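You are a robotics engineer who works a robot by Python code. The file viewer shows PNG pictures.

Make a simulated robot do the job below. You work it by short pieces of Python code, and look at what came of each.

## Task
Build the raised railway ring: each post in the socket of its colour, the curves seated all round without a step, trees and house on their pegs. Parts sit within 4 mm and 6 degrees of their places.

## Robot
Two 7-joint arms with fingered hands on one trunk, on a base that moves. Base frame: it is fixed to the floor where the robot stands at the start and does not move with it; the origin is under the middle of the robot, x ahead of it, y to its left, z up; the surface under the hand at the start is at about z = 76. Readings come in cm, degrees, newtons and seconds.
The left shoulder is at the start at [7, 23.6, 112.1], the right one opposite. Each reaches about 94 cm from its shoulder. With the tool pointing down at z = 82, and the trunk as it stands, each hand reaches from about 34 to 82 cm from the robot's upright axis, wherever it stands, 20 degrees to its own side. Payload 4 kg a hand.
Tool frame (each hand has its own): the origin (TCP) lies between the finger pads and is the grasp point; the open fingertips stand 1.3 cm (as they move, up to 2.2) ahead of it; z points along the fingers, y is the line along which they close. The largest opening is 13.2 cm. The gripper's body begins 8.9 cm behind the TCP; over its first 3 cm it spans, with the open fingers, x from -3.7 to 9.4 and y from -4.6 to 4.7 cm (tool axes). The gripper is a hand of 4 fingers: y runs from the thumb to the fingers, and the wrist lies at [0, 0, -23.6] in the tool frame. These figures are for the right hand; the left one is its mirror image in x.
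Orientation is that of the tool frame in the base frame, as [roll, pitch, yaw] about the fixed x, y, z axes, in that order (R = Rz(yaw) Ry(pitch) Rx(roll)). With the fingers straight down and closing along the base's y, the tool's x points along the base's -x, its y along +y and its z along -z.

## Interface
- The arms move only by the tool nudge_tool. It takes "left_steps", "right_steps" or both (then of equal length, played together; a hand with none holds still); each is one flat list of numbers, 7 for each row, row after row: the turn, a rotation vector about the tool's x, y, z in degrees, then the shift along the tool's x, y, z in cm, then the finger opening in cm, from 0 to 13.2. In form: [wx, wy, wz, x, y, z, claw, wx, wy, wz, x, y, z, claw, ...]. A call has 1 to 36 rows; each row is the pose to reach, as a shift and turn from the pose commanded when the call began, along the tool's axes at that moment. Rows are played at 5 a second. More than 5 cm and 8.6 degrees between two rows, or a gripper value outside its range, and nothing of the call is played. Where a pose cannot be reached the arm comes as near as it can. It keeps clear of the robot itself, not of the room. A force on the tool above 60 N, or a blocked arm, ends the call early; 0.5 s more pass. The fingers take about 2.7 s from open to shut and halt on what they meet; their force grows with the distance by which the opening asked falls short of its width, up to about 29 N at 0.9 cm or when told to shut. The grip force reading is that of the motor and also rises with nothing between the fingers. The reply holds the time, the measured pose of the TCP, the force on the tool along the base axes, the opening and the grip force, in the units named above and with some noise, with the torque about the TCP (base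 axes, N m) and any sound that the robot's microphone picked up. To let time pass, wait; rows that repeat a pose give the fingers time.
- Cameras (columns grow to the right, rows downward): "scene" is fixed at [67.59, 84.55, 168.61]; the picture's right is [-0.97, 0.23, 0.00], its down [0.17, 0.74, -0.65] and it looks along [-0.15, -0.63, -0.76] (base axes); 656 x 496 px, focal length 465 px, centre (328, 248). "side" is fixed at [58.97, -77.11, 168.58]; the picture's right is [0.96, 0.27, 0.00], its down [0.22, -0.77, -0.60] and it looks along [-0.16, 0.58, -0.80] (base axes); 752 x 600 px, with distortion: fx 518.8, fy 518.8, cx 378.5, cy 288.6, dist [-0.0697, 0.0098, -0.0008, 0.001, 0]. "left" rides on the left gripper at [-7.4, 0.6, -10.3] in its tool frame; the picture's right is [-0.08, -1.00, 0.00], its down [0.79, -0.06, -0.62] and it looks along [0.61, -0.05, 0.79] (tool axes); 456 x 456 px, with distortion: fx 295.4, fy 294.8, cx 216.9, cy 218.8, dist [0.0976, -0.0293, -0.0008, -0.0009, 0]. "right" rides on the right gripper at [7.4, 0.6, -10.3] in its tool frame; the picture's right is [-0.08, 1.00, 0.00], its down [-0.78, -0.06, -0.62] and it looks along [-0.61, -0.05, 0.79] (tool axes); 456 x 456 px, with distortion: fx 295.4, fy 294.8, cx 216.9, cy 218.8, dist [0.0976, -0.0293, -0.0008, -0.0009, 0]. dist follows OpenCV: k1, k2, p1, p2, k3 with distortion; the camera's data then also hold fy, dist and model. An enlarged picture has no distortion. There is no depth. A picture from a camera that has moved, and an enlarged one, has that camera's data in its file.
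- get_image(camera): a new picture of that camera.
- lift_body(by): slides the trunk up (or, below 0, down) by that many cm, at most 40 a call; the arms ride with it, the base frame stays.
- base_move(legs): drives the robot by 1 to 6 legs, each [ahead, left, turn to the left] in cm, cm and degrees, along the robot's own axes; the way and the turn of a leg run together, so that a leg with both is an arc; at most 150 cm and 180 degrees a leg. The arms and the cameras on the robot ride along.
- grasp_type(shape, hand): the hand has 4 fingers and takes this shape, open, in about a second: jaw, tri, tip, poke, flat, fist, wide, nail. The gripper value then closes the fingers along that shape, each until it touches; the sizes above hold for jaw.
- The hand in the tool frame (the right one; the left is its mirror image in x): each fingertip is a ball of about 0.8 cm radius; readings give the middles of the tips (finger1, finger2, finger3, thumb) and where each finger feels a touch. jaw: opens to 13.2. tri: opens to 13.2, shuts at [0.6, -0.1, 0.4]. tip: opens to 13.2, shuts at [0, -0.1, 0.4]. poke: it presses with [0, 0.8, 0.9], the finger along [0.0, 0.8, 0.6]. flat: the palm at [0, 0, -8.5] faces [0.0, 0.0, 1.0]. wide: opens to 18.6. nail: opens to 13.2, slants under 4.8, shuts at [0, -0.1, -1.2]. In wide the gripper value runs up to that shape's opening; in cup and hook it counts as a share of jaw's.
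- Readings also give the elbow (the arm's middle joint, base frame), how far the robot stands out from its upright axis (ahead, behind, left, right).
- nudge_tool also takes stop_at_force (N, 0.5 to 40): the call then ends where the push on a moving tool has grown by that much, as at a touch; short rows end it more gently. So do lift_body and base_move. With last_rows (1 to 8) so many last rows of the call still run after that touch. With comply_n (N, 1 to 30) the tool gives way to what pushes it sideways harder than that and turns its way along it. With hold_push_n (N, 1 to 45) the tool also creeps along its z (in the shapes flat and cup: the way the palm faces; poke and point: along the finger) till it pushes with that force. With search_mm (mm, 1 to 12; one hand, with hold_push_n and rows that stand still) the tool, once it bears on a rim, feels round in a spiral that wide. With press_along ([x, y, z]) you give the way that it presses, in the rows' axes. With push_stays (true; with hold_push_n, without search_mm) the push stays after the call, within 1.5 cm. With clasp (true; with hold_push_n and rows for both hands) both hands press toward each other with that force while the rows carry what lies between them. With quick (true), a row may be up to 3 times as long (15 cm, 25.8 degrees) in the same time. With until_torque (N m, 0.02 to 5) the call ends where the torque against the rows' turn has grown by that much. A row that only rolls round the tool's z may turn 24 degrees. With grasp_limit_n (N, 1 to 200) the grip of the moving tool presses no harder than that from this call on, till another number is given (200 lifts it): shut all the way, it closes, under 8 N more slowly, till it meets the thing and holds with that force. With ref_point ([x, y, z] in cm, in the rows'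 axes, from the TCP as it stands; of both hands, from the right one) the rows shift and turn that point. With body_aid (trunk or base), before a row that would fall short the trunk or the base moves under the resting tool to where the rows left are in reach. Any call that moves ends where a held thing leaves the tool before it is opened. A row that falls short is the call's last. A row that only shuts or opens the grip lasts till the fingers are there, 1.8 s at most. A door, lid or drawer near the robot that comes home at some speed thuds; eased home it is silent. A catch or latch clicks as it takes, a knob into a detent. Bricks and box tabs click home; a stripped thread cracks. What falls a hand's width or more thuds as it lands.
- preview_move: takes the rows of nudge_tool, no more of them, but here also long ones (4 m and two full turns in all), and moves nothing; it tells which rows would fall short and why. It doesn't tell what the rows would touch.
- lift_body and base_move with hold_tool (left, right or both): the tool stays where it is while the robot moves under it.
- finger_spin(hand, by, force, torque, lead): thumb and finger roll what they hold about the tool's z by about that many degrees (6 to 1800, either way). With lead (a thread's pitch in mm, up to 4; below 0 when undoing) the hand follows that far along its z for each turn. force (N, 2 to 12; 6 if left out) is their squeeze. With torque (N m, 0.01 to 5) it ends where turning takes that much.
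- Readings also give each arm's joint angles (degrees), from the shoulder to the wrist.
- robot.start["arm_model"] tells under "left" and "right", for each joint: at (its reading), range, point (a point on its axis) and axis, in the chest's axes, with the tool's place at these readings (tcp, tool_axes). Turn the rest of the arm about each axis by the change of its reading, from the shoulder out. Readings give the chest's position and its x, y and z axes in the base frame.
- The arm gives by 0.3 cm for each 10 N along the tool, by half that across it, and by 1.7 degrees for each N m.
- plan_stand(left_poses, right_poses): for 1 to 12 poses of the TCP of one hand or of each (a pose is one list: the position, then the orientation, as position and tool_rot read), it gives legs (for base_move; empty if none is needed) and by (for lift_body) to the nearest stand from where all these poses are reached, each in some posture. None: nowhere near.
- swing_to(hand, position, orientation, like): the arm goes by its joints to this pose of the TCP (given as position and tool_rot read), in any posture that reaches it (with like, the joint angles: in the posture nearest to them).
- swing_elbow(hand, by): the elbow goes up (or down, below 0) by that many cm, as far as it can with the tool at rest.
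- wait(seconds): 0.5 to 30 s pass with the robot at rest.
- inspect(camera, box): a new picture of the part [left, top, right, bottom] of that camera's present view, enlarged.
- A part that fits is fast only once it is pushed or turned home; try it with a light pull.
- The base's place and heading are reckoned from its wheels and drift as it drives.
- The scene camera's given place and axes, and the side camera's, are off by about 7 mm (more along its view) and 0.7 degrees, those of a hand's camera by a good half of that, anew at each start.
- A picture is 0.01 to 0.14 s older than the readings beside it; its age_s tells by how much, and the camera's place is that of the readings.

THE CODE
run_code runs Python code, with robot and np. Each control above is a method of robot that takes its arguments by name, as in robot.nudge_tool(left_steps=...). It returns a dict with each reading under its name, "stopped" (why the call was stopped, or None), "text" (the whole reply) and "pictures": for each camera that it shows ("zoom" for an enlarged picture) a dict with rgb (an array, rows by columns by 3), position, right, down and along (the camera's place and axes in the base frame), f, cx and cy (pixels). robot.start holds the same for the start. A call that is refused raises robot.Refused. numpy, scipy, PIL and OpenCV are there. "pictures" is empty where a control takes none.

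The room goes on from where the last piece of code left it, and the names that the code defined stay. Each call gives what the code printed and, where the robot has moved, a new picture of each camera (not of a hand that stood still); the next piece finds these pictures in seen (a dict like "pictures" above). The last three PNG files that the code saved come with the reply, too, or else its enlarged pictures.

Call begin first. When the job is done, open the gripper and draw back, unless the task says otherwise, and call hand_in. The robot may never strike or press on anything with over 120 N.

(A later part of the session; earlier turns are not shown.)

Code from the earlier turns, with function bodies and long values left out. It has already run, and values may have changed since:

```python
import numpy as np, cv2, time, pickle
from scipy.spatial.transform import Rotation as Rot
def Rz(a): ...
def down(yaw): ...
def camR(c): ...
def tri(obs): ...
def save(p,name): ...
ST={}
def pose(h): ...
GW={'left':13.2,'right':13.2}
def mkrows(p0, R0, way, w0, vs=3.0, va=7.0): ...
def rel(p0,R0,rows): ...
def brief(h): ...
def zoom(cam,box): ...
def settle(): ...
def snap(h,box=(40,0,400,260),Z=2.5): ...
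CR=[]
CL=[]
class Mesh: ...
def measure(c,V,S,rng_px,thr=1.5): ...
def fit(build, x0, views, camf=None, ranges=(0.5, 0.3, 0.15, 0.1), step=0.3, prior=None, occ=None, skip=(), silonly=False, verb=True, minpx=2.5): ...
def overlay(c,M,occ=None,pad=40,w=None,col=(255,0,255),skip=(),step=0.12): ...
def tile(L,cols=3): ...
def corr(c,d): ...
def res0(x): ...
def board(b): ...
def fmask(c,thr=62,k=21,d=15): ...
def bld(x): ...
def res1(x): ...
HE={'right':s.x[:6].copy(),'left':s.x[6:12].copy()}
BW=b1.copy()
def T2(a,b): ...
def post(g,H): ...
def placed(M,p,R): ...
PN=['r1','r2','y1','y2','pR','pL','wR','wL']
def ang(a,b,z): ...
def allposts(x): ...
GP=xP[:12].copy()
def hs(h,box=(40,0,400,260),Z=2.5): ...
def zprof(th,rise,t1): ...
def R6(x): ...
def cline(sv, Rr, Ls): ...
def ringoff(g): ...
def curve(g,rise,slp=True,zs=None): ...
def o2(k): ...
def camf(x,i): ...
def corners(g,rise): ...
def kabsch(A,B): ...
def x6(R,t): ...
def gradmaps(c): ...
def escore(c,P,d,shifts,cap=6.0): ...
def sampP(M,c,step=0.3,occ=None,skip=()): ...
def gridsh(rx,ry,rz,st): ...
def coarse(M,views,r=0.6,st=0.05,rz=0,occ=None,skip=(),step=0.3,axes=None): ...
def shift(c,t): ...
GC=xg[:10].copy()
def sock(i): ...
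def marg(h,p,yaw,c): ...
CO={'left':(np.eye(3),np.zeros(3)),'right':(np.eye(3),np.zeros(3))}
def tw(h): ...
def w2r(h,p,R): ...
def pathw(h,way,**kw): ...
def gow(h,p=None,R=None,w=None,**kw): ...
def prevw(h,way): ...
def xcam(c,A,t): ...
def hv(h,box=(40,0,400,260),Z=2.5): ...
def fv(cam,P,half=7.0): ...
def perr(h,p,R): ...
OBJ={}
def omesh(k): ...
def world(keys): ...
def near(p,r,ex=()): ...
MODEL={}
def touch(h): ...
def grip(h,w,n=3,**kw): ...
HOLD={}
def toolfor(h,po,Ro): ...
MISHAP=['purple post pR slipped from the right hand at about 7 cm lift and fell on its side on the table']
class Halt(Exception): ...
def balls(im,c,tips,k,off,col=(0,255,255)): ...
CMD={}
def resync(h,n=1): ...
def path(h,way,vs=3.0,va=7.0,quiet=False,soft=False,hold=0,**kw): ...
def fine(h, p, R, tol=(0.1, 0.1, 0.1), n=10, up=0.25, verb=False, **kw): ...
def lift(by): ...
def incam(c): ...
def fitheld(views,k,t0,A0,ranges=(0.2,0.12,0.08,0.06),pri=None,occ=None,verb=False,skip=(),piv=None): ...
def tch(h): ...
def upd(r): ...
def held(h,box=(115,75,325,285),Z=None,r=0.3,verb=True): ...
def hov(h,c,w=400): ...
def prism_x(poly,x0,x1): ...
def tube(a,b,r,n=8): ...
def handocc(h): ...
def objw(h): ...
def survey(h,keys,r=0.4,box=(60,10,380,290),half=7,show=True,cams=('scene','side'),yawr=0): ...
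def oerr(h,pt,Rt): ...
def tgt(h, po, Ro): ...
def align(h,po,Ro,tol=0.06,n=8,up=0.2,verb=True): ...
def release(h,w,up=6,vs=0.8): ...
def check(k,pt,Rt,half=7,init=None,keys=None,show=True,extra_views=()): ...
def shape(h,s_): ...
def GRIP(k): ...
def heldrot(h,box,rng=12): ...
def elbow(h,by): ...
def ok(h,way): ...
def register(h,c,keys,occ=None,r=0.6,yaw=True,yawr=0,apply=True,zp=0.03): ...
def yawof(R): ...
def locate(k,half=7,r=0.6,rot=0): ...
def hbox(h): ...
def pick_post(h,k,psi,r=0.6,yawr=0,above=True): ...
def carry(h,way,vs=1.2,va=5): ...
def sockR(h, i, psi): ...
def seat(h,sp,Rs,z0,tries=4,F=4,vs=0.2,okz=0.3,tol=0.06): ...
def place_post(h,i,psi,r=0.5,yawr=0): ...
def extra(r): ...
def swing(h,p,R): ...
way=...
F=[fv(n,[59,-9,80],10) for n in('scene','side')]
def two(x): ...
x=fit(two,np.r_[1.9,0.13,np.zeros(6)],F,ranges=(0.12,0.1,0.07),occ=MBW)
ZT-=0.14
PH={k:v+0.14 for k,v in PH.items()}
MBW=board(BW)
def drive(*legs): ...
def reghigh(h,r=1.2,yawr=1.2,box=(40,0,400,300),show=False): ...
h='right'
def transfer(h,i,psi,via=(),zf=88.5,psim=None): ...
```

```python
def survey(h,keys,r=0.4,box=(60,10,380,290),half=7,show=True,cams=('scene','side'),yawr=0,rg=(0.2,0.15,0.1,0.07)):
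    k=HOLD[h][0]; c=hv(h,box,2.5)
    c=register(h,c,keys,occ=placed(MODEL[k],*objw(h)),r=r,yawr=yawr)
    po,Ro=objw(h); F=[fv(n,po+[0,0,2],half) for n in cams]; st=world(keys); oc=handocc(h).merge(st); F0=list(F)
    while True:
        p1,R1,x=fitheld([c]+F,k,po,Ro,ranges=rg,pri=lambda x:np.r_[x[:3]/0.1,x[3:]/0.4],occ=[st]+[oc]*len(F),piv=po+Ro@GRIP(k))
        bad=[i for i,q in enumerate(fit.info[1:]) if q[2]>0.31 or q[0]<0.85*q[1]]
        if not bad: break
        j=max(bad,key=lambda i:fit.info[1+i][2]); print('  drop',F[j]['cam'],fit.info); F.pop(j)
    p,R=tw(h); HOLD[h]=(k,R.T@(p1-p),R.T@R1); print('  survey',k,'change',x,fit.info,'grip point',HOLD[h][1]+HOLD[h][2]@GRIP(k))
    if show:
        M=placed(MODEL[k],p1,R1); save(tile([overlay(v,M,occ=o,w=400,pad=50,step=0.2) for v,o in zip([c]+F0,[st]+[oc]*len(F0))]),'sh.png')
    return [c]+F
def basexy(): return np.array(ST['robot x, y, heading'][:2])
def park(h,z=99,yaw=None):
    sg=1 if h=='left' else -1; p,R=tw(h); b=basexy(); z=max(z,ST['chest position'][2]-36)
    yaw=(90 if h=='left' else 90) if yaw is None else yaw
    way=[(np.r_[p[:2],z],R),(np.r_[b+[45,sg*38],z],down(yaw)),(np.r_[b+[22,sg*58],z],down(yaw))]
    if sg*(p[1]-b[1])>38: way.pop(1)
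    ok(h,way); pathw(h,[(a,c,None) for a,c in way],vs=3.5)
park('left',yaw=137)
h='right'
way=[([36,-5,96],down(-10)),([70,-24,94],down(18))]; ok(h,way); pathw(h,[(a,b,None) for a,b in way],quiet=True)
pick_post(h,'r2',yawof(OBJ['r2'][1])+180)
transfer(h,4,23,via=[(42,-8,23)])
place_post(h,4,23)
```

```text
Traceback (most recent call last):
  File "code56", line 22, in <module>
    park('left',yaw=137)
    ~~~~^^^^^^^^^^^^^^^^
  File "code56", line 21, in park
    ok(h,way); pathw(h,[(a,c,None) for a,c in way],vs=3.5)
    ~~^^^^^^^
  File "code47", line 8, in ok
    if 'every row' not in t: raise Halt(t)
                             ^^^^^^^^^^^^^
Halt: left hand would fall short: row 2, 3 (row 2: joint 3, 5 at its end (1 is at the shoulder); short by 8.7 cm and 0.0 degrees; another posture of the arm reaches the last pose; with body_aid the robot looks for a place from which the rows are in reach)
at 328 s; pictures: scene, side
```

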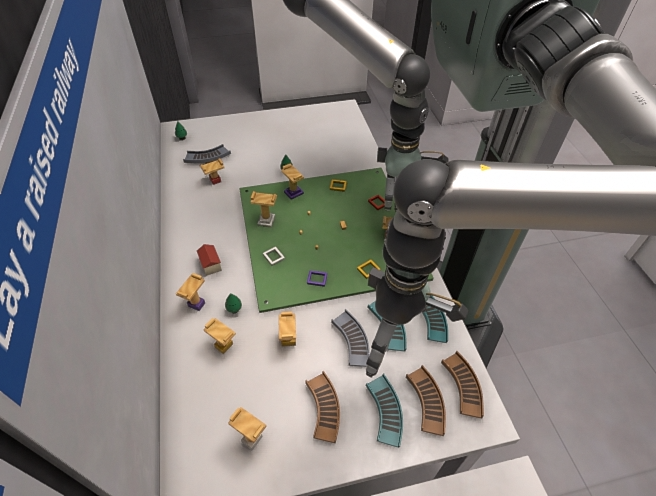

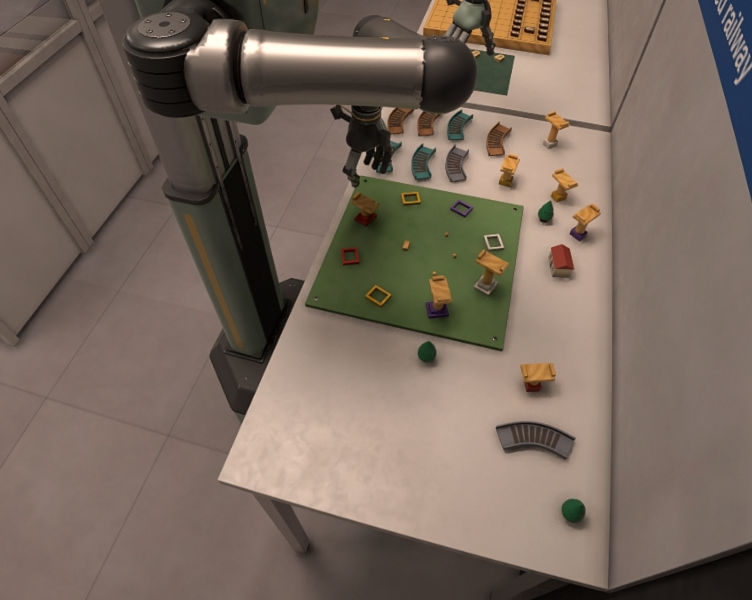

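```python
def tryways(h,ways,**kw):
    for way in ways:
        t=prevw(h,way)
        if 'every row' in t: return pathw(h,[(a,c,None) for a,c in way],**kw)
    raise Halt(t)
def park(h,z=93):
    sg=1 if h=='left' else -1; p,R=tw(h); b=basexy(); ways=[]
    for e in([22,58],[28,60],[34,58],[38,52]):
        way=[(np.r_[b+[46,sg*38],max(z,min(p[2],96))],R),(np.r_[b+[40,sg*52],z],down(90)),(np.r_[b+[e[0],sg*e[1]],z],down(90))]
        if sg*(p[1]-b[1])>38: way[0]=(np.r_[p[:2],z],R)
        ways.append(way)
    tryways(h,ways,vs=3.5)
park('left')
h='right'
way=[([36,-5,96],down(-10)),([70,-24,94],down(18))]; ok(h,way); pathw(h,[(a,b,None) for a,b in way],quiet=True)
pick_post(h,'r2',yawof(OBJ['r2'][1])+180)
transfer(h,4,23,via=[(42,-8,23)])
place_post(h,4,23)
```

```text
left p=[30.64 57.95 92.99] rot=[-179.7    0.   -90.2] F=[0.2 0.6 0.3] M=[-0.01  0.02  0.  ] w=13.17 g=0.0 q=[  87  115 -108  116  -70   -8  -91]
  register right d= [ 0.07  0.09 -0.09  0.09] ztot -0.05 score 1.88 [(200, 200, 0.12)]
  fine [-0.01  0.07  0.02] 0
  held r2 origin [-0.12  0.01  5.68] grip point [-0.1   0.03  0.54] z axis [0.25 0.2 ] turn 0.01 [(232, 233, 0.08)]
  touch [[2.23, 1.79, 0.44], [-0.06, 1.75, 0.48], [-2.32, 1.67, 0.46], [0.0, -1.83, 0.27]] 3.25
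  held r2 origin [ 0.01 -0.19  5.59] grip point [ 0.04 -0.18  0.45] z axis [0.27 0.11] turn 0.56 [(190, 192, 0.08)]
right p=[32.1  -4.39 87.41] rot=[ 179.8   -0.2 -156.3] F=[-0.3  0.5  0.2] M=[ 0.   -0.03 -0.02] w=3.23 g=8.4 q=[  83    5 -122  130  -68  -26   98]
  held r2 origin [-0.07 -0.26  5.57] grip point [-0.04 -0.22  0.42] z axis [0.37 0.37] turn 0.38 [(198, 198, 0.07)]
right p=[32.04 -4.6  84.8 ] rot=[ 179.4   -0.3 -156.5] F=[ 0.6  0.5 -0.6] M=[-0.03  0.03 -0.01] w=3.23 g=7.7 q=[  80    6 -125  127  -65  -29   94]
  register right d= [-0.03 -0.13  0.07 -0.13] ztot 0.02 score 2.21 [(281, 300, 0.12)]
  survey r2 change [ 0.02  0.12 -0.07  0.23  0.66 -0.09] [(179, 179, 0.08), (179, 181, 0.21), (237, 238, 0.14)] grip point [-0.1  -0.12  0.5 ]
  at (array([0.16, 0.02, 2.08]), array([-0.7 , -0.45, -0.2 ]))
  align 5 [-0.02 -0.03 -0.18] [-0.01  0.15  0.4 ]
  ! ['stopped in row 8 (right hand): touch']
  down [-0.   -0.12 -0.12] [-0.01 -0.05  0.3 ] [0.7, 0.1, 1.2]
at 375 s; pictures: scene, right, left, side, sh.png
```

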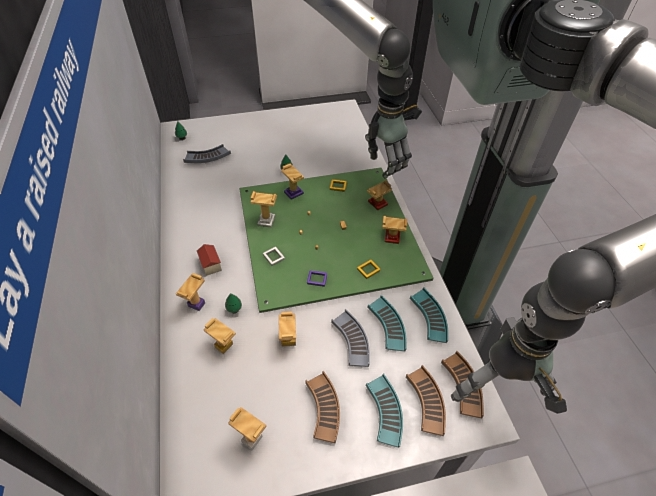

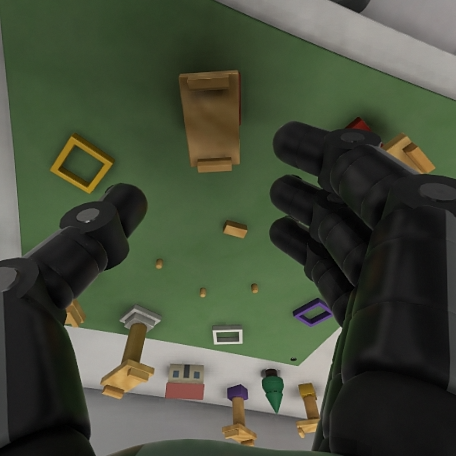

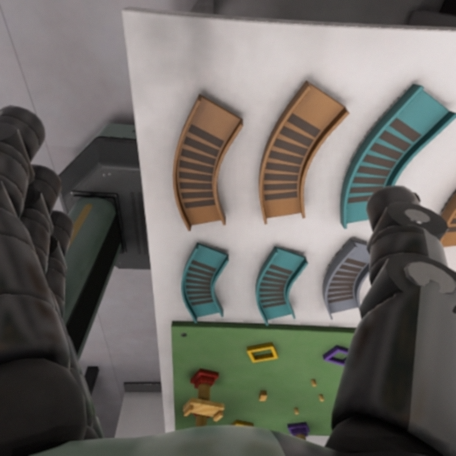

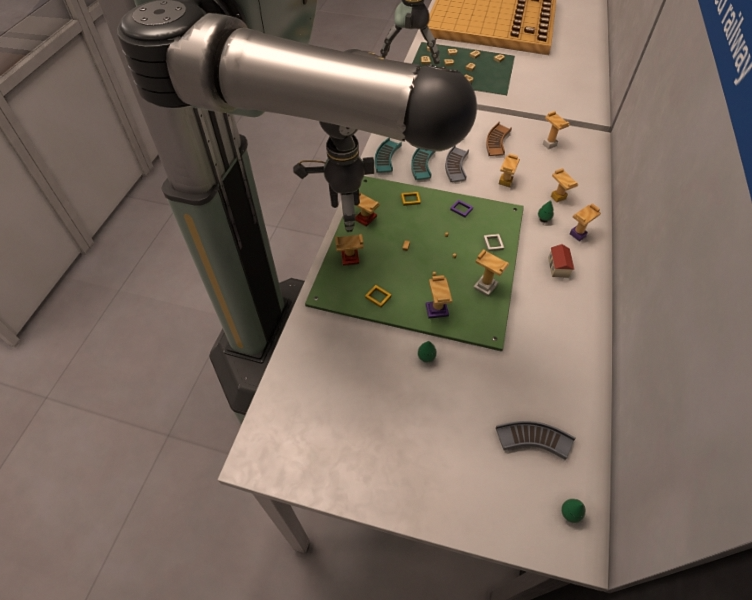

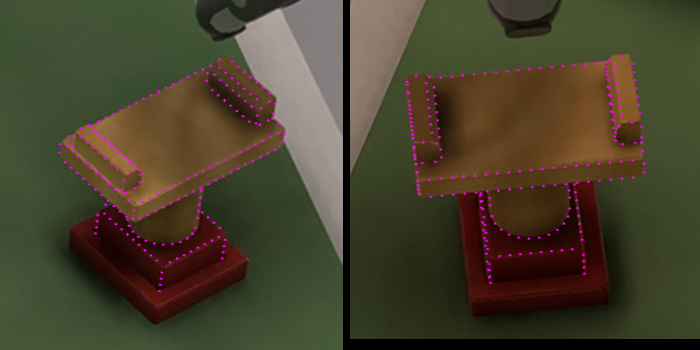

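```python
pathw('right',[([38,-12,96],None,None)],quiet=True); park('right')
drive([0,-7,0]); h='left'; CO['left']=CO['right']
psi=yawof(OBJ['y1'][1])+180
tryways(h,[[([48,48,94],down(90)),([62,36,94],down(psi))]])
c=reghigh(h)
pick_post(h,'y1',psi)
```

```text
right p=[ 30.8  -58.16  93.  ] rot=[180.   -0.2 -90.4] F=[-0.1 -0.2  0.2] M=[-0.03  0.    0.02] w=5.33 g=0.0 q=[  90  115 -110  114  -72   -8  -91]
  base [9.0, -6.95, -0.0] []
left p=[62.   36.39 93.8 ] rot=[-179.9    0.   -97.9] F=[0.  0.8 0.1] M=[0.03 0.02 0.02] w=13.17 g=0.0 q=[  88   60 -105   85  -73    0  -72]
  register left d= [ 0.02 -0.03  0.08 -0.03] ztot 0.09 score 2.22 [(1413, 1434, 0.3)]
  register left d= [ 0.14 -0.07 -0.02 -0.04] ztot 0.07 score 2.16 [(294, 295, 0.2)]
  fine [-0.11 -0.   -0.02] 5
  held y1 origin [-0.18 -0.28  6.49] grip point [-0.19 -0.28  0.34] z axis [-0.12 -0.07] turn 0.11 [(244, 245, 0.09)]
  touch [[-2.29, 1.81, 0.48], [0.01, 1.8, 0.5], [2.37, 1.75, 0.5], [-0.03, -1.78, 0.29]] 3.33
  held y1 origin [ 0.21 -0.02  6.46] grip point [0.14 0.18 0.32] z axis [-0.65  1.9 ] turn -0.02 [(202, 208, 0.12)]
at 403 s; pictures: scene, right, left, side, sh.png
```

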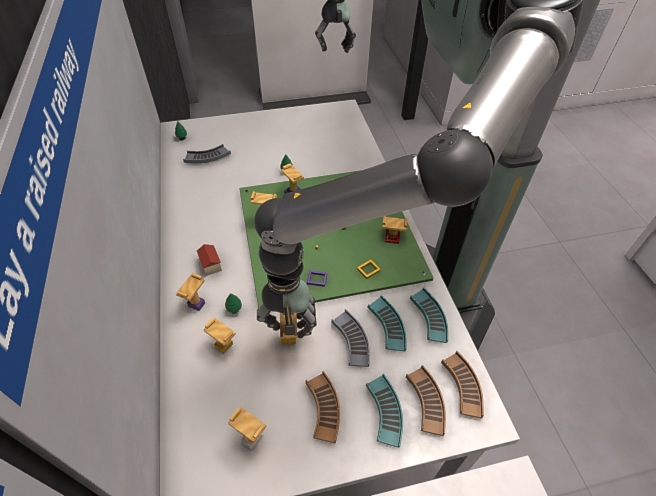

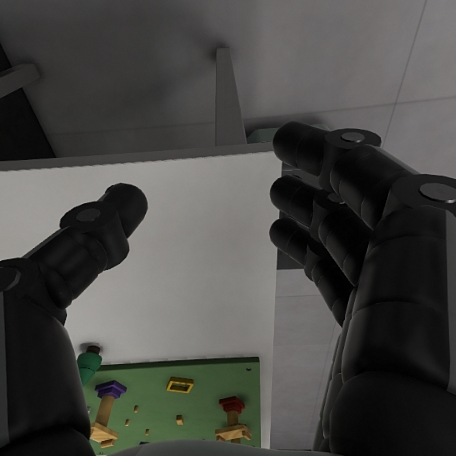

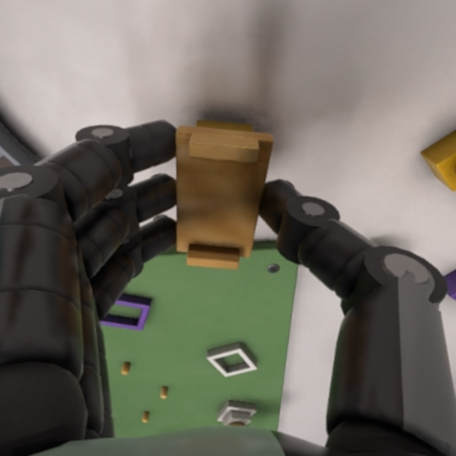

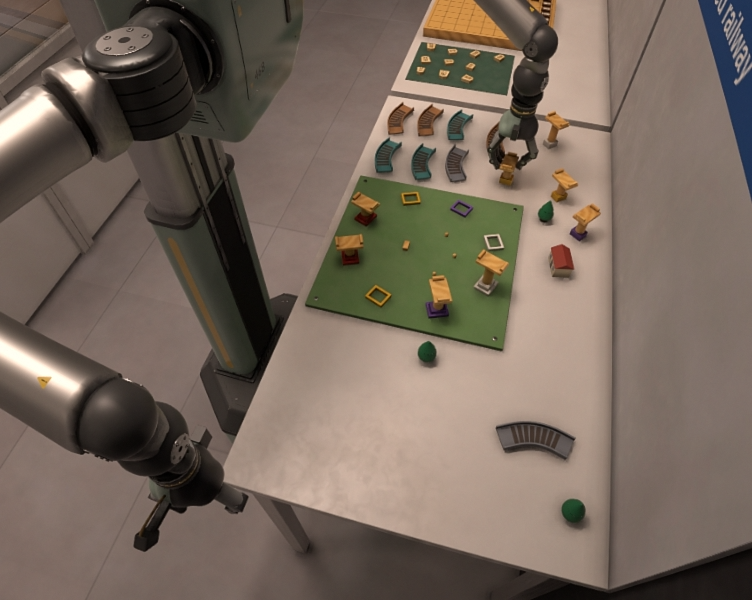

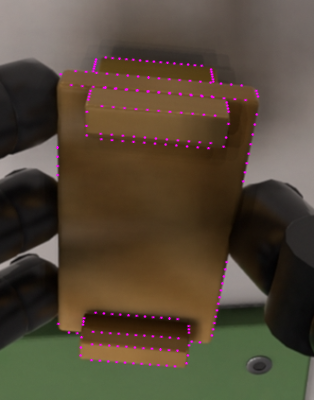

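```python
for L in(CR,CL):
    A=[]
    for c in L:
        p,R=c['tool']; A.append(np.r_[R.T@(np.array(c['position'])-p),np.degrees(Rot.from_matrix(camR(c)@R).as_rotvec())])
    print(np.array(A))
p,R=tw(h); 
for i in range(6):
    gow(h,p+[0,0,0.3*((i+1)%2)],None,quiet=True); settle(); c=robot.get_image(camera=h)['pictures'][h]; a,B=pose(h)
    print(a,c['position'],B.T@(c['position']-a),ST['left_joint angles'])
save(np.zeros((8,8,3)),'sh.png')
```

```text
[[  7.36   0.55 -10.31  28.89  31.29 -90.55]
 [  7.21   0.49 -10.26  28.88  31.35 -90.46]
 [  7.48   0.53 -10.31  28.8   31.21 -90.59]
 [  7.31   0.65 -10.18  29.01  31.3  -90.58]
 [  7.57   0.58 -10.36  29.01  31.15 -90.68]
 [  7.42   0.59 -10.23  28.98  31.24 -90.59]]
[[ -7.31   0.44 -10.38  28.84 -31.3   90.39]
 [ -7.54   0.47 -10.42  28.92 -31.23  90.54]
 [ -7.46   0.33 -10.45  28.91 -31.37  90.58]
 [ -7.5    0.69 -10.4   28.97 -31.17  90.63]
 [ -7.53   0.83 -10.33  28.74 -31.2   90.48]
 [ -7.41   0.73 -10.25  28.96 -31.15  90.64]]
[63.39 32.55 83.27] [63.78 39.94 93.56] [ -7.35   0.62 -10.3 ] [77.2, 49.5, -107.9, 74.8, -61.0, -1.1, -71.4]
[63.29 32.44 82.9 ] [63.71 39.95 93.26] [ -7.5    0.59 -10.36] [76.9, 49.5, -108.0, 74.8, -60.7, -1.2, -71.4]
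[63.26 32.65 83.23] [63.9  39.99 93.56] [ -7.38   0.36 -10.32] [77.2, 49.7, -107.9, 75.1, -61.0, -1.2, -71.3]
[63.21 32.52 82.93] [63.75 39.93 93.21] [ -7.41   0.45 -10.28] [76.8, 49.5, -107.9, 74.7, -60.7, -1.2, -71.4]
[63.37 32.35 83.34] [63.74 39.96 93.64] [ -7.59   0.64 -10.3 ] [77.2, 49.5, -107.8, 74.9, -61.1, -1.2, -71.3]
[63.39 32.5  82.79] [63.82 39.89 93.08] [ -7.41   0.57 -10.27] [76.8, 49.3, -107.9, 74.3, -60.6, -1.1, -71.6]
at 410 s; pictures: scene, side, sh.png
```

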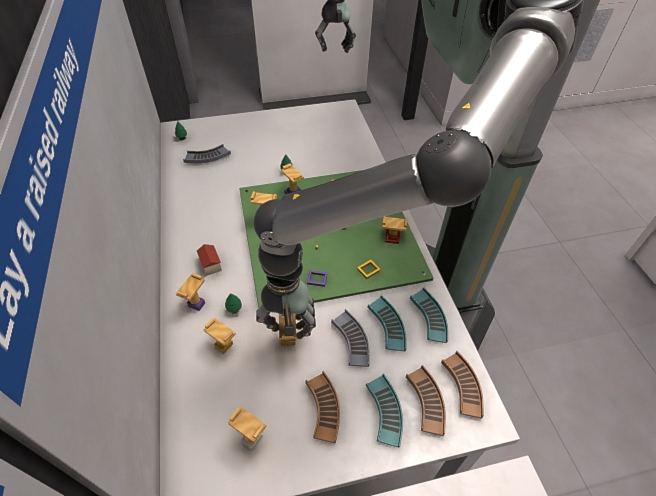

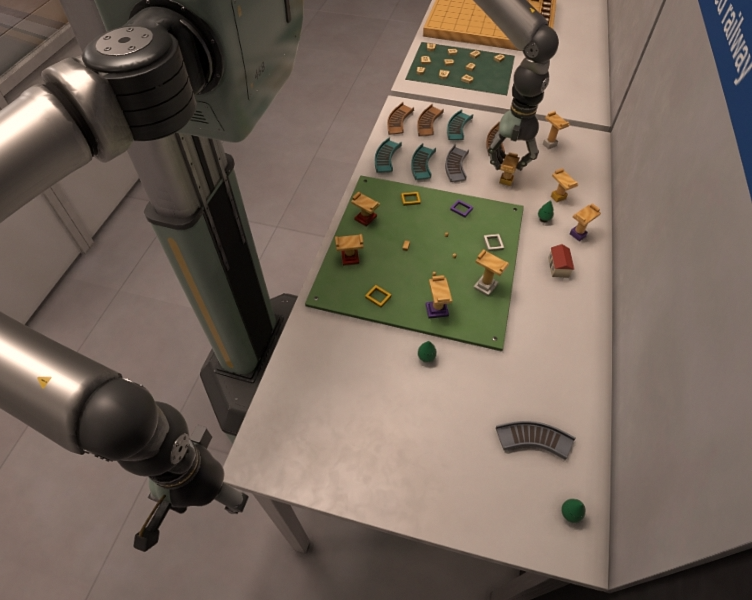

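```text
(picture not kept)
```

```python
lib13 = r'''
CAMT={}
for _h,_L in(('right',CR),('left',CL)):
    _Rm=Rot.from_matrix([camR(c)@c['tool'][1] for c in _L]).mean().as_matrix()
    CAMT[_h]=corr(dict(position=np.array([7.42 if _h=='right' else -7.42,0.58,-10.31]),right=_Rm[0],down=_Rm[1],along=_Rm[2]),HE[_h])
def tw(h):
    p,R=CMD[h][0],pose(h)[1]; A,t=CO[h]; return A@p+t,A@R
def mount(h,m):
    m.update({k:CAMT[h][k] for k in('position','right','down','along')}); p,R=tw(h); o=xcam(m,R,p); o['toolw']=(p,R); return o
def hv(h,box=(40,0,400,260),Z=2.5):
    m=snap(h,box,Z); fmask(m,thr=55 if h=='left' else 50); gradmaps(m); return mount(h,m)
def hz(h,box):
    settle(); c=zoom(h,box); fmask(c,thr=45,d=5); gradmaps(c); return mount(h,c)
def held(h,box=None,r=0.3,verb=True):
    k,t,A=HOLD[h]; c=hz(h,box or hbox(h)); ct=incam(c)
    t=t+coarse(placed(MODEL[k],t,A),[ct],r=r)[0]
    t1,A1,x=fitheld([ct],k,t,A,pri=lambda x:np.r_[x[:3]/0.2,x[3:]/1.5],piv=t+A@GRIP(k)); HOLD[h]=(k,t1,A1)
    if verb: print('  held',k,'grip point',t1+A1@GRIP(k),'z axis',np.degrees(np.arcsin(A1[:2,2])),'turn %.2f'%np.degrees(np.arctan(A1[1,0]/A1[0,0]) if abs(A1[0,0])>.7 else np.arctan(-A1[0,0]/A1[1,0])),fit.info)
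    return c
def path(h,way,vs=3.0,va=7.0,quiet=False,soft=False,hold=0,**kw):
    R0=pose(h)[1]; p0=CMD[h][0].copy(); W=[]; Rp=R0
    for p,R,w in way:
        if R is not None and np.degrees(np.linalg.norm(Rot.from_matrix(Rp.T@R).as_rotvec()))<0.3: R=None
        if R is not None: Rp=R
        W.append((p,R,w))
    rows=mkrows(p0,R0,W,GW[h],vs,va); rows+=[rows[-1]]*hold
    while rows:
        ch=rows[:20] if len(rows)>20 and max(np.degrees(np.linalg.norm(Rot.from_matrix(R0.T@q[1]).as_rotvec())) for q in rows[:36])>140 else rows[:36]
        rows=rows[len(ch):]
        r=upd(robot.nudge_tool(**{h+'_steps':rel(p0,R0,ch)},**kw)); GW[h]=ch[-1][2]; ex=extra(r)
        if r['stopped'] or ex: print('  !',r['stopped'] if not ex else ex)
        bad=r['stopped'] or any('reach' in l for l in ex); m=pose(h)[0]
        if bad and any('touch' in l for l in ex):
            PL=np.array([p0]+[q[0] for q in ch]); C=np.concatenate([np.linspace(a,b,20) for a,b in zip(PL[:-1],PL[1:])])
            CMD[h]=[C[np.linalg.norm(C-m,axis=1).argmin()],2]
        elif bad or 'hold_push_n' in kw or 'comply_n' in kw: resync(h,1)
        else:
            moved=np.linalg.norm(ch[-1][0]-p0); n=CMD[h][1]
            if moved>0.9:
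                n=min(n+1,3 if moved>10 else 6); CMD[h]=[ch[-1][0]+(m-ch[-1][0])/n,n]
            else: CMD[h]=[ch[-1][0].copy(),n]
        if bad:
            if not quiet or not soft: print(brief(h))
            if not soft: raise Halt(str(ex))
            return r
        p0,R0=CMD[h][0].copy(),pose(h)[1]
    if not quiet: print(brief(h))
    return r
ABOX={'left':(70,0,350,280),'right':(80,0,360,280)}
def look(h,keys,verb=False):
    # quick true pose from one hand picture (translation only)
    c=hz(h,ABOX[h]); M=world(keys); occ=placed(MODEL[HOLD[h][0]],*objw(h)) if h in HOLD else None
    sh,sc,n=coarse(M,[c],r=0.25,occ=occ,step=0.4)
    x=fit(lambda x:M,np.r_[-sh[:2],0],[c],camf=lambda x,i:shift(c,x),ranges=(0.1,0.07,0.06),occ=occ,prior=lambda x:np.r_[x[:2]/0.2,x[2]/0.03],verb=False,step=0.2)
    if verb: print('   look',x,'%.2f'%sc,fit.info)
    if sc>1.5 and n>25: CO[h]=(CO[h][0],CO[h][1]+x)
    else: print('   look unusable',sc,n)
    return x
def align(h,po,Ro,keys,tol=0.05,n=6,up=0.3,verb=True):
    for i in range(n):
        gow(h,*tgt(h,po+[0,0,up],Ro),quiet=True,stop_at_force=4)
        gow(h,*tgt(h,po,Ro),quiet=True,stop_at_force=4)
        look(h,keys); e,a=oerr(h,po,Ro)
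        if verb: print('  align',i,e,a)
        if np.abs(e[:2]).max()<tol and np.linalg.norm(a)<0.7: break
def seat(h,sp,Rs,z0,tries=3,F=4,vs=0.2,okz=0.3,tol=0.055):
    keys=['board']+near(sp,20,[HOLD[h][0]])
    for j in range(tries):
        align(h,sp+[0,0,z0],Rs,keys,tol=tol)
        p,R=tw(h); e,a=oerr(h,sp,Rs)
        gow(h,p-[0,0,e[2]+0.3],None,vs=vs,stop_at_force=F,soft=True,quiet=True); e,a=oerr(h,sp,Rs); print('  down',e,a,ST[h+'_force'])
        if e[2]<okz: return True
        p,R=tw(h); gow(h,p+[0,0,z0-e[2]+0.3],None,vs=0.3,quiet=True)
        held(h); survey(h,keys,show=True)
    raise Halt('not seated')
def pick_post(h,k,psi,r=0.6,yawr=0):
    R=down(psi); capc=OBJ[k][0]+GRIP(k); G=np.array([0,-0.08,0.44]); pg=capc-R@G
    ok(h,[(pg+[0,0,8],R),(pg,R)])
    pathw(h,[(pg+[0,0,8],R,5.6)],quiet=True); pathw(h,[(pg+[0,0,3.5],R,5.6)],quiet=True)
    c=hv(h); c=register(h,c,['board']+near(pg,16),r=r,yawr=yawr)
    if register.sc<1.6: save(overlay(c,world(['board']+near(pg,16)),w=700),'sh.png'); raise Halt('poor registration')
    gow(h,pg+[0,0,2.3],R,vs=1.0,quiet=True); gow(h,pg+[0,0,1.1],R,vs=0.6,stop_at_force=6,quiet=True); gow(h,pg,R,vs=0.6,stop_at_force=6,quiet=True)
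    for i in range(4):
        p,Rn=tw(h); HOLD[h]=(k,Rn.T@(OBJ[k][0]-p),Rn.T@OBJ[k][1]); g0=HOLD[h][1]+HOLD[h][2]@GRIP(k)
        c=held(h); g=HOLD[h][1]+HOLD[h][2]@GRIP(k); e=g-G
        if np.abs(g-g0).max()>0.35: save(hov(h,c),'sh.png'); raise Halt('grip point off')
        if (np.abs(e)<[0.2,0.12,0.07]).all(): break
        q=p+Rn@e; gow(h,q+[0,0,0.3],None,quiet=True,stop_at_force=6); gow(h,q,None,quiet=True,stop_at_force=6)
    else: raise Halt('not centred')
    grip(h,4.4); grip(h,0,grasp_limit_n=8); T=np.array(tch(h)); print('  touch',T.tolist(),ST[h+'_width'])
    if len(T)<4 or np.isnan(T).any() or abs(ST[h+'_width']-3.25)>0.3: raise Halt('grip not as expected')
    gow(h,tw(h)[0]+[0,0,0.6],None,vs=0.25,quiet=True); upd(robot.wait(seconds=1.0)); c=held(h); T2_=np.array(tch(h))
    if np.isnan(T2_).any() or abs(ST[h+'_width']-3.25)>0.3: raise Halt('grip changed')
    save(hov(h,c,300),'sh.png')
'''
open('lib13.py','w').write(lib13); exec(lib13)
print(CAMT); c=held(h,r=0.5); c=held(h)
transfer(h,5,68,via=[(50,8,75)])
place_post(h,5,68)
```

```text
{'right': {'position': array([  7.29,   0.87, -10.25]), 'right': array([-0.07,  1.  ,  0.  ]), 'down': array([-0.78, -0.06, -0.62]), 'along': array([-0.62, -0.05,  0.79])}, 'left': {'position': array([ -7.12,   0.73, -10.29]), 'right': array([-0.08, -1.  , -0.01]), 'down': array([ 0.79, -0.06, -0.61]), 'along': array([ 0.61, -0.05,  0.79])}}
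  held y1 grip point [ 0.11 -0.05  0.42] z axis [-0.42  1.8 ] turn -0.25 [(203, 208, 0.13)]
  held y1 grip point [ 0.12 -0.05  0.43] z axis [-0.4  1.8] turn -0.25 [(211, 214, 0.11)]
  ! ['stopped in row 11 (left hand): the held thing left the tool; the commanded pose is now the measured one']
left p=[63.32 32.42 95.04] rot=[-179.9    0.   -97.8] F=[0.3 0.1 0.7] M=[ 0.    0.01 -0.02] w=1.43 g=0.1 q=[  92   55 -108   87  -74    2  -66]
Traceback (most recent call last):
  File "code60", line 99, in <module>
    transfer(h,5,68,via=[(50,8,75)])
    ~~~~~~~~^^^^^^^^^^^^^^^^^^^^^^^^
  File "code55", line 5, in transfer
    ok(h,way+[toolfor(h,sp,Rs)]); pathw(h,[(way[0][0],None,None)],vs=0.7,quiet=True); carry(h,way[1:]); held(h,box=hbox(h))
                                                                                      ~~~~~^^^^^^^^^^^
Halt: ['stopped in row 11 (left hand): the held thing left the tool; the commanded pose is now the measured one']
at 414 s; pictures: scene, left, side, 715_zoom.png, 717_zoom.png
```

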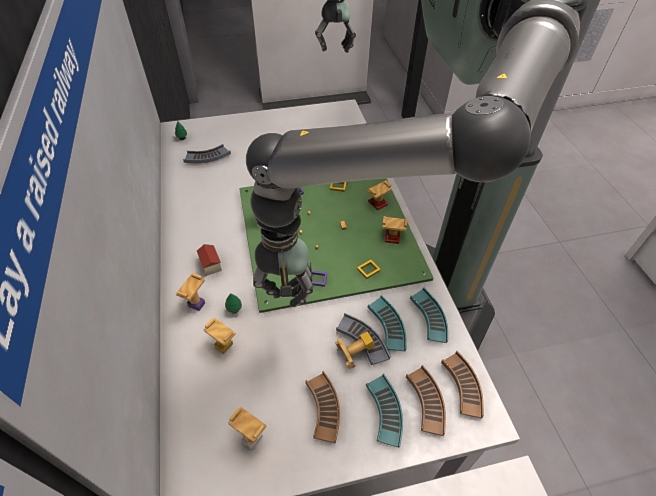

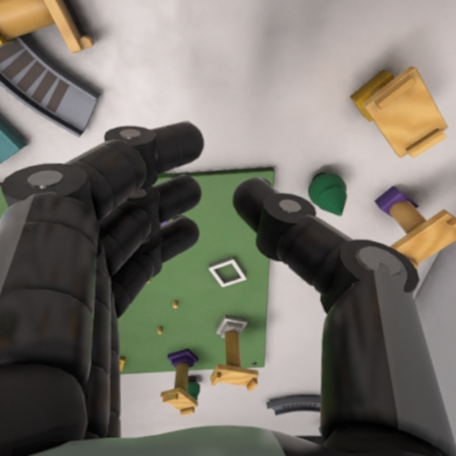

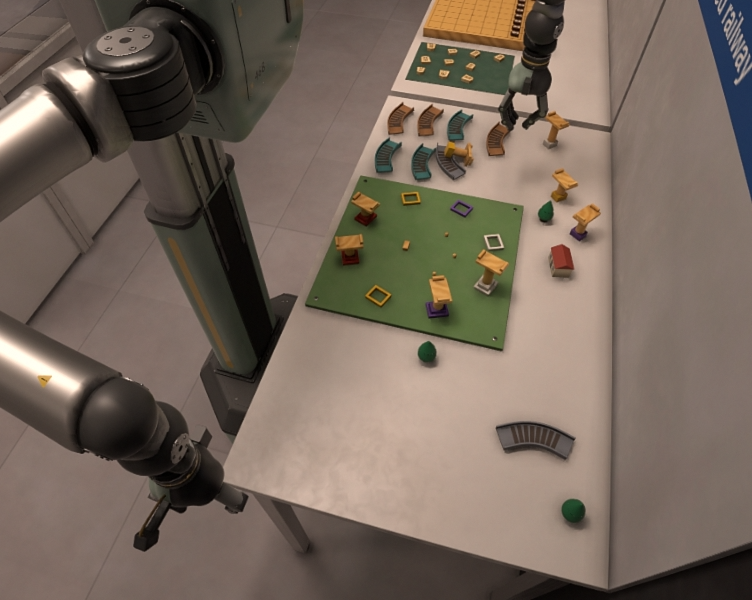

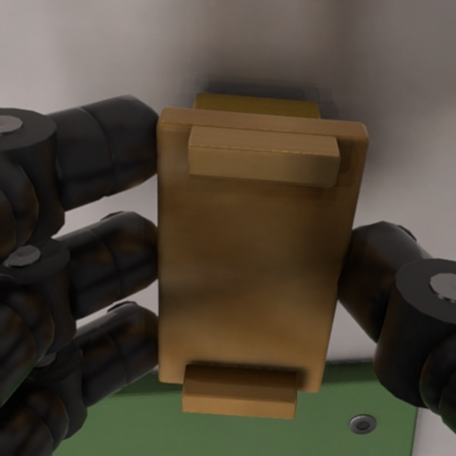

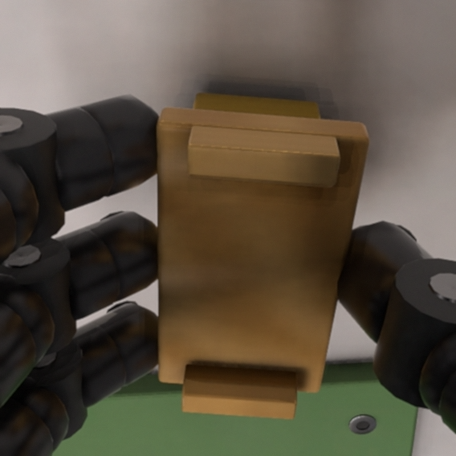

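```python
MISHAP.append('yellow post y1 slipped from the left hand at about 10 cm lift, landed on the grey curve g1 and shifted it')
HOLD.pop('left',None); h='left'
grip('left',5.6); grip('right',5.6)
ims=[]
for g in('right','left'):
    c=incam(hz(g,(70,90,350,290))); T=np.array(ST[g+'_fingertips']); print(g,T.tolist())
    T0=np.array([[2.3 if g=='right' else -2.3,3.55,0.5],[0,3.55,0.5],[-2.3 if g=='right' else 2.3,3.55,0.5],[0,-3.75,0.38]]); T0[:,1]=np.r_[[T[:3,1].mean()]*3,T[3,1]]
    im=cv2.resize((255*(c['rgb']/255.)**0.55).astype(np.uint8),None,fx=1.6,fy=1.6,interpolation=cv2.INTER_CUBIC); ims.append(balls(im,c,T0,1.6,np.zeros(2))[100:600])
a=fv('scene',[48,35,78],10); b=fv('side',[48,35,78],10)
save(tile(ims+[a['rgb'],b['rgb'][50:550]],2),'sh.png')
```

```text
right [[2.21, 3.48, 0.45], [-0.01, 3.58, 0.48], [-2.35, 3.59, 0.49], [0.01, -3.78, 0.4]]
left [[-2.26, 3.51, 0.6], [0.09, 3.49, 0.62], [2.34, 3.66, 0.5], [-0.02, -3.71, 0.39]]
at 419 s; pictures: scene, left, side, sh.png
```

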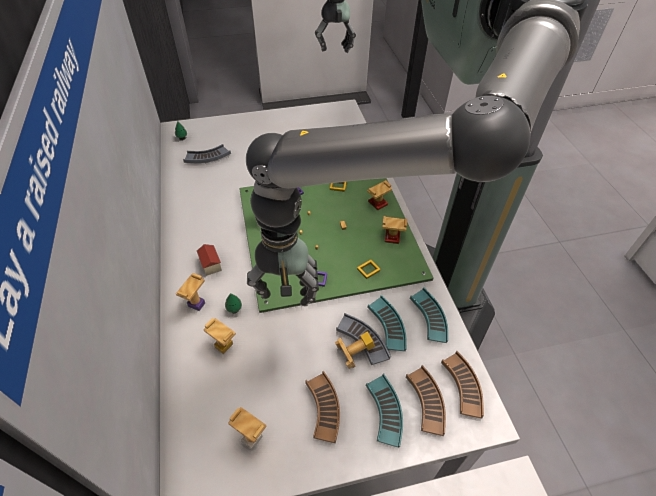

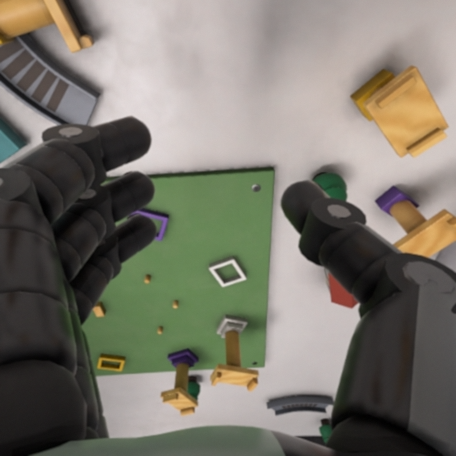

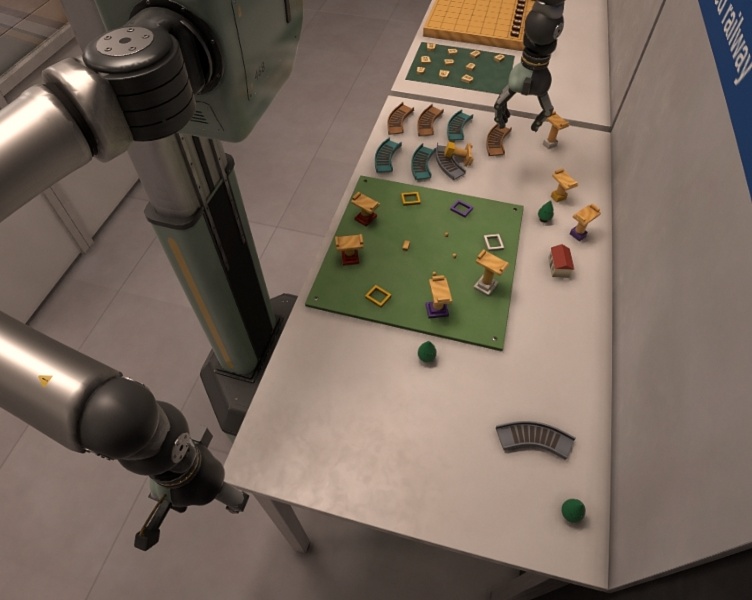

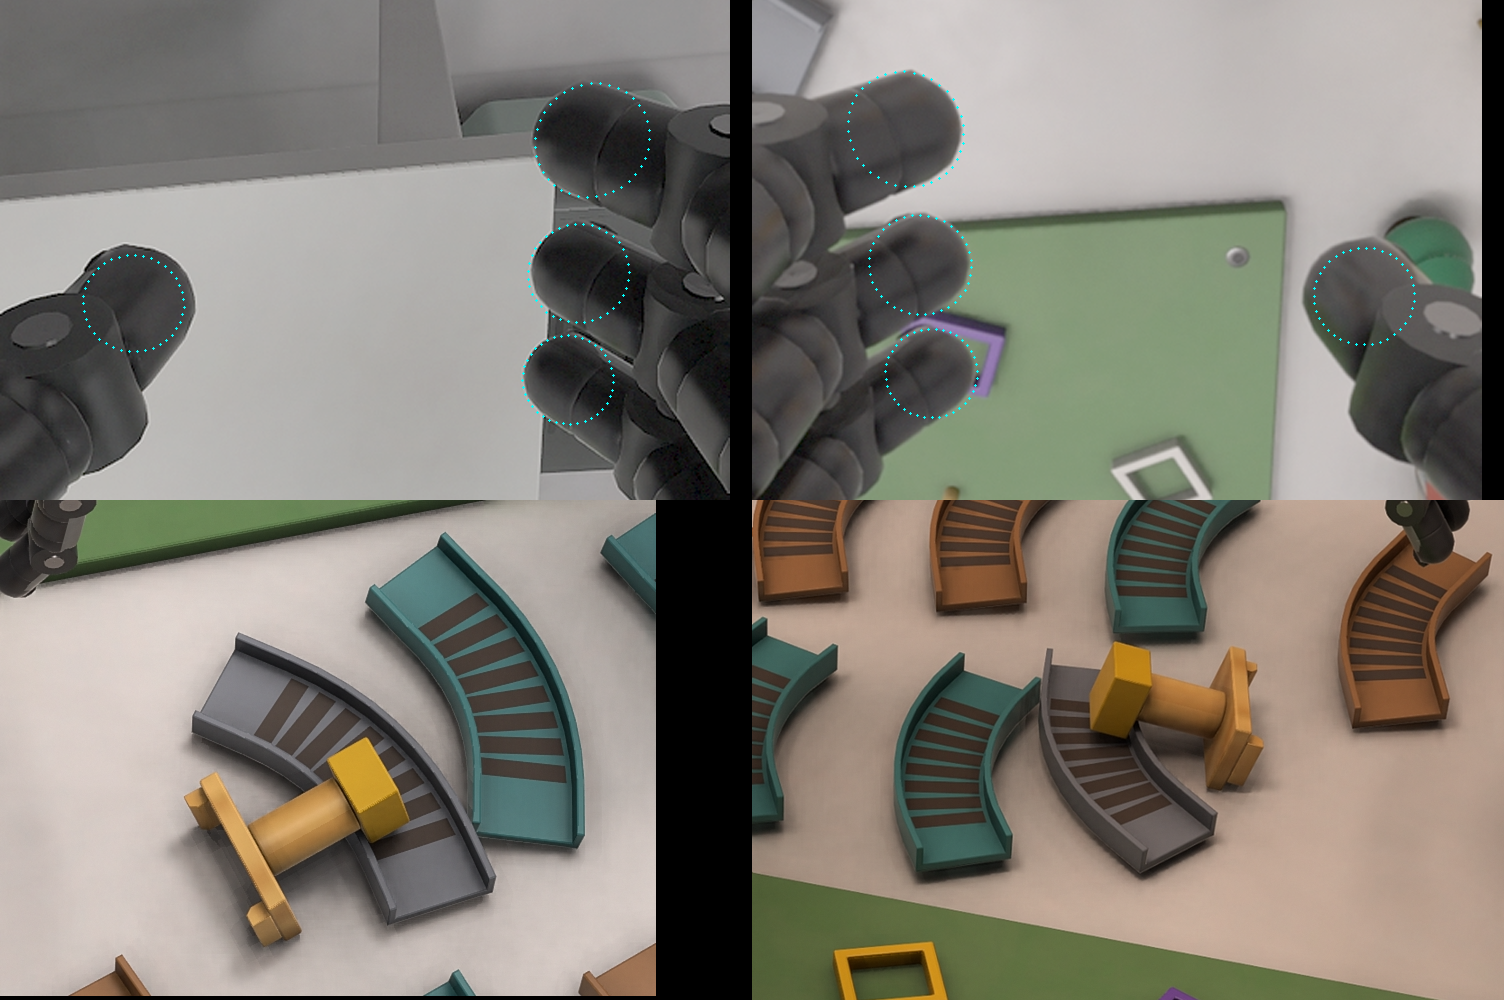

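```python
def tri2(pa,pb): return tri([(a,np.array(pa,float)-[0,500]),(b,np.array(pb,float)-[752,450])])
C=np.array([tri2(p,q)[0] for p,q in(((239,635),(1141,851)),((491,878),(1049,650)),((196,713),(1214,816)))]); print(C)
Cm=corners(GC,0)[:3]; R,t=kabsch(Cm,C); x=x6(R,t); print(x); x[2:5]=[76.49,0,0]
x[:3]+=coarse(placed(MODEL['g1'],x[:3],R6(x)),[a,b],r=0.5)[0]
f1=[tri2(p,q) for p,q in(((367,738),(1137,736)),((329,758),(1110,737)),((409,820),(1150,648)),((373,841),(1116,643)),((215,774),(1221,749)),((301,928),(1241,648)))]
for p,e in f1: print(p,e)
```

```text
[[50.08 28.9  77.72]
 [43.23 41.57 77.75]
 [52.72 32.12 77.72]]
[  46.79   35.31   76.43   -0.12    0.07 -151.5 ]
[47.55 35.37 78.95] [24.09460523659965, 20.77799587574847]
[47.67 35.46 78.22] [11.095824275403697, 9.57557745090655]
[47.19 39.89 80.37] [22.96836020737117, 18.833506892981482]
[47.07 40.09 79.79] [17.440952687489062, 14.296495236458314]
[52.53 35.5  78.71] [5.8004562748977815, 5.006086347768681]
[51.58 42.65 79.02] [10.638331146716379, 8.50890724700252]
at 419 s; pictures: none, as the robot has not moved
```

```python
OBJ['g1']=(x[:3].copy(),R6(x)); k='y1'; B=[]
def lying(cap,yw,pit):
    az=Rz(yw)@np.array([np.cos(np.radians(pit)),0,np.sin(np.radians(pit))]); u=Rz(yw)@np.array([0,1.,0]); R=np.c_[u,np.cross(az,u),az]
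    return np.asarray(cap)-az*(PH['y']-0.35),R
for yw in range(6,25,3):
    for pit in range(-24,-7,3):
        p,R=lying([52.7,39.2,ZT+1.8],yw,pit); sh,sc,n=coarse(placed(MODEL[k],p,R),[a,b],r=0.9,st=0.1,step=0.5); B.append((sc,yw,pit,sh))
sc,yw,pit,sh=max(B,key=lambda q:q[0]); print(sc,yw,pit,sh)
p,R=lying(np.array([52.7,39.2,ZT+1.8])+sh,yw,pit)
p1,R1,xx=fitheld([a,b],k,p,R,piv=p+R@GRIP(k),verb=True); OBJ[k]=(p1,R1); print(p1,R1,p1+R1@GRIP(k))
for q in('g1','t1'):
    p,R=OBJ[q]; p=p+coarse(placed(MODEL[q],p,R),[a,b],r=0.6,occ=omesh(k))[0]
    p1,R1,xx=fitheld([a,b],q,p,R,piv=p,occ=omesh(k),verb=True); print(q,p1-OBJ[q][0],x6(R1,p1)); OBJ[q]=(p1,R1)
save(tile([overlay(v,world(['y1','g1','t1']),w=500,step=0.3) for v in(a,b)]),'sh.png')
```

```text
1.9841379139521351 12 -15 [-0.6 -0.5  0. ]
  fit (found, sampled, median mm): [(321, 323, 0.2), (339, 340, 0.24)]
[46.34 37.53 79.44] [[-0.22  0.25  0.94]
 [ 0.98  0.05  0.21]
 [ 0.    0.97 -0.26]] [52.13 38.82 77.85]
  fit (found, sampled, median mm): [(650, 650, 0.17), (642, 642, 0.15)]
g1 [-0.02 -0.01  0.  ] [  46.82   35.35   76.49   -0.09    0.11 -151.1 ]
  fit (found, sampled, median mm): [(779, 784, 0.15), (790, 792, 0.16)]
t1 [-0. -0.  0.] [  40.11   33.13   76.51    5.87    2.7  -174.63]
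at 419 s; pictures: sh.png
```

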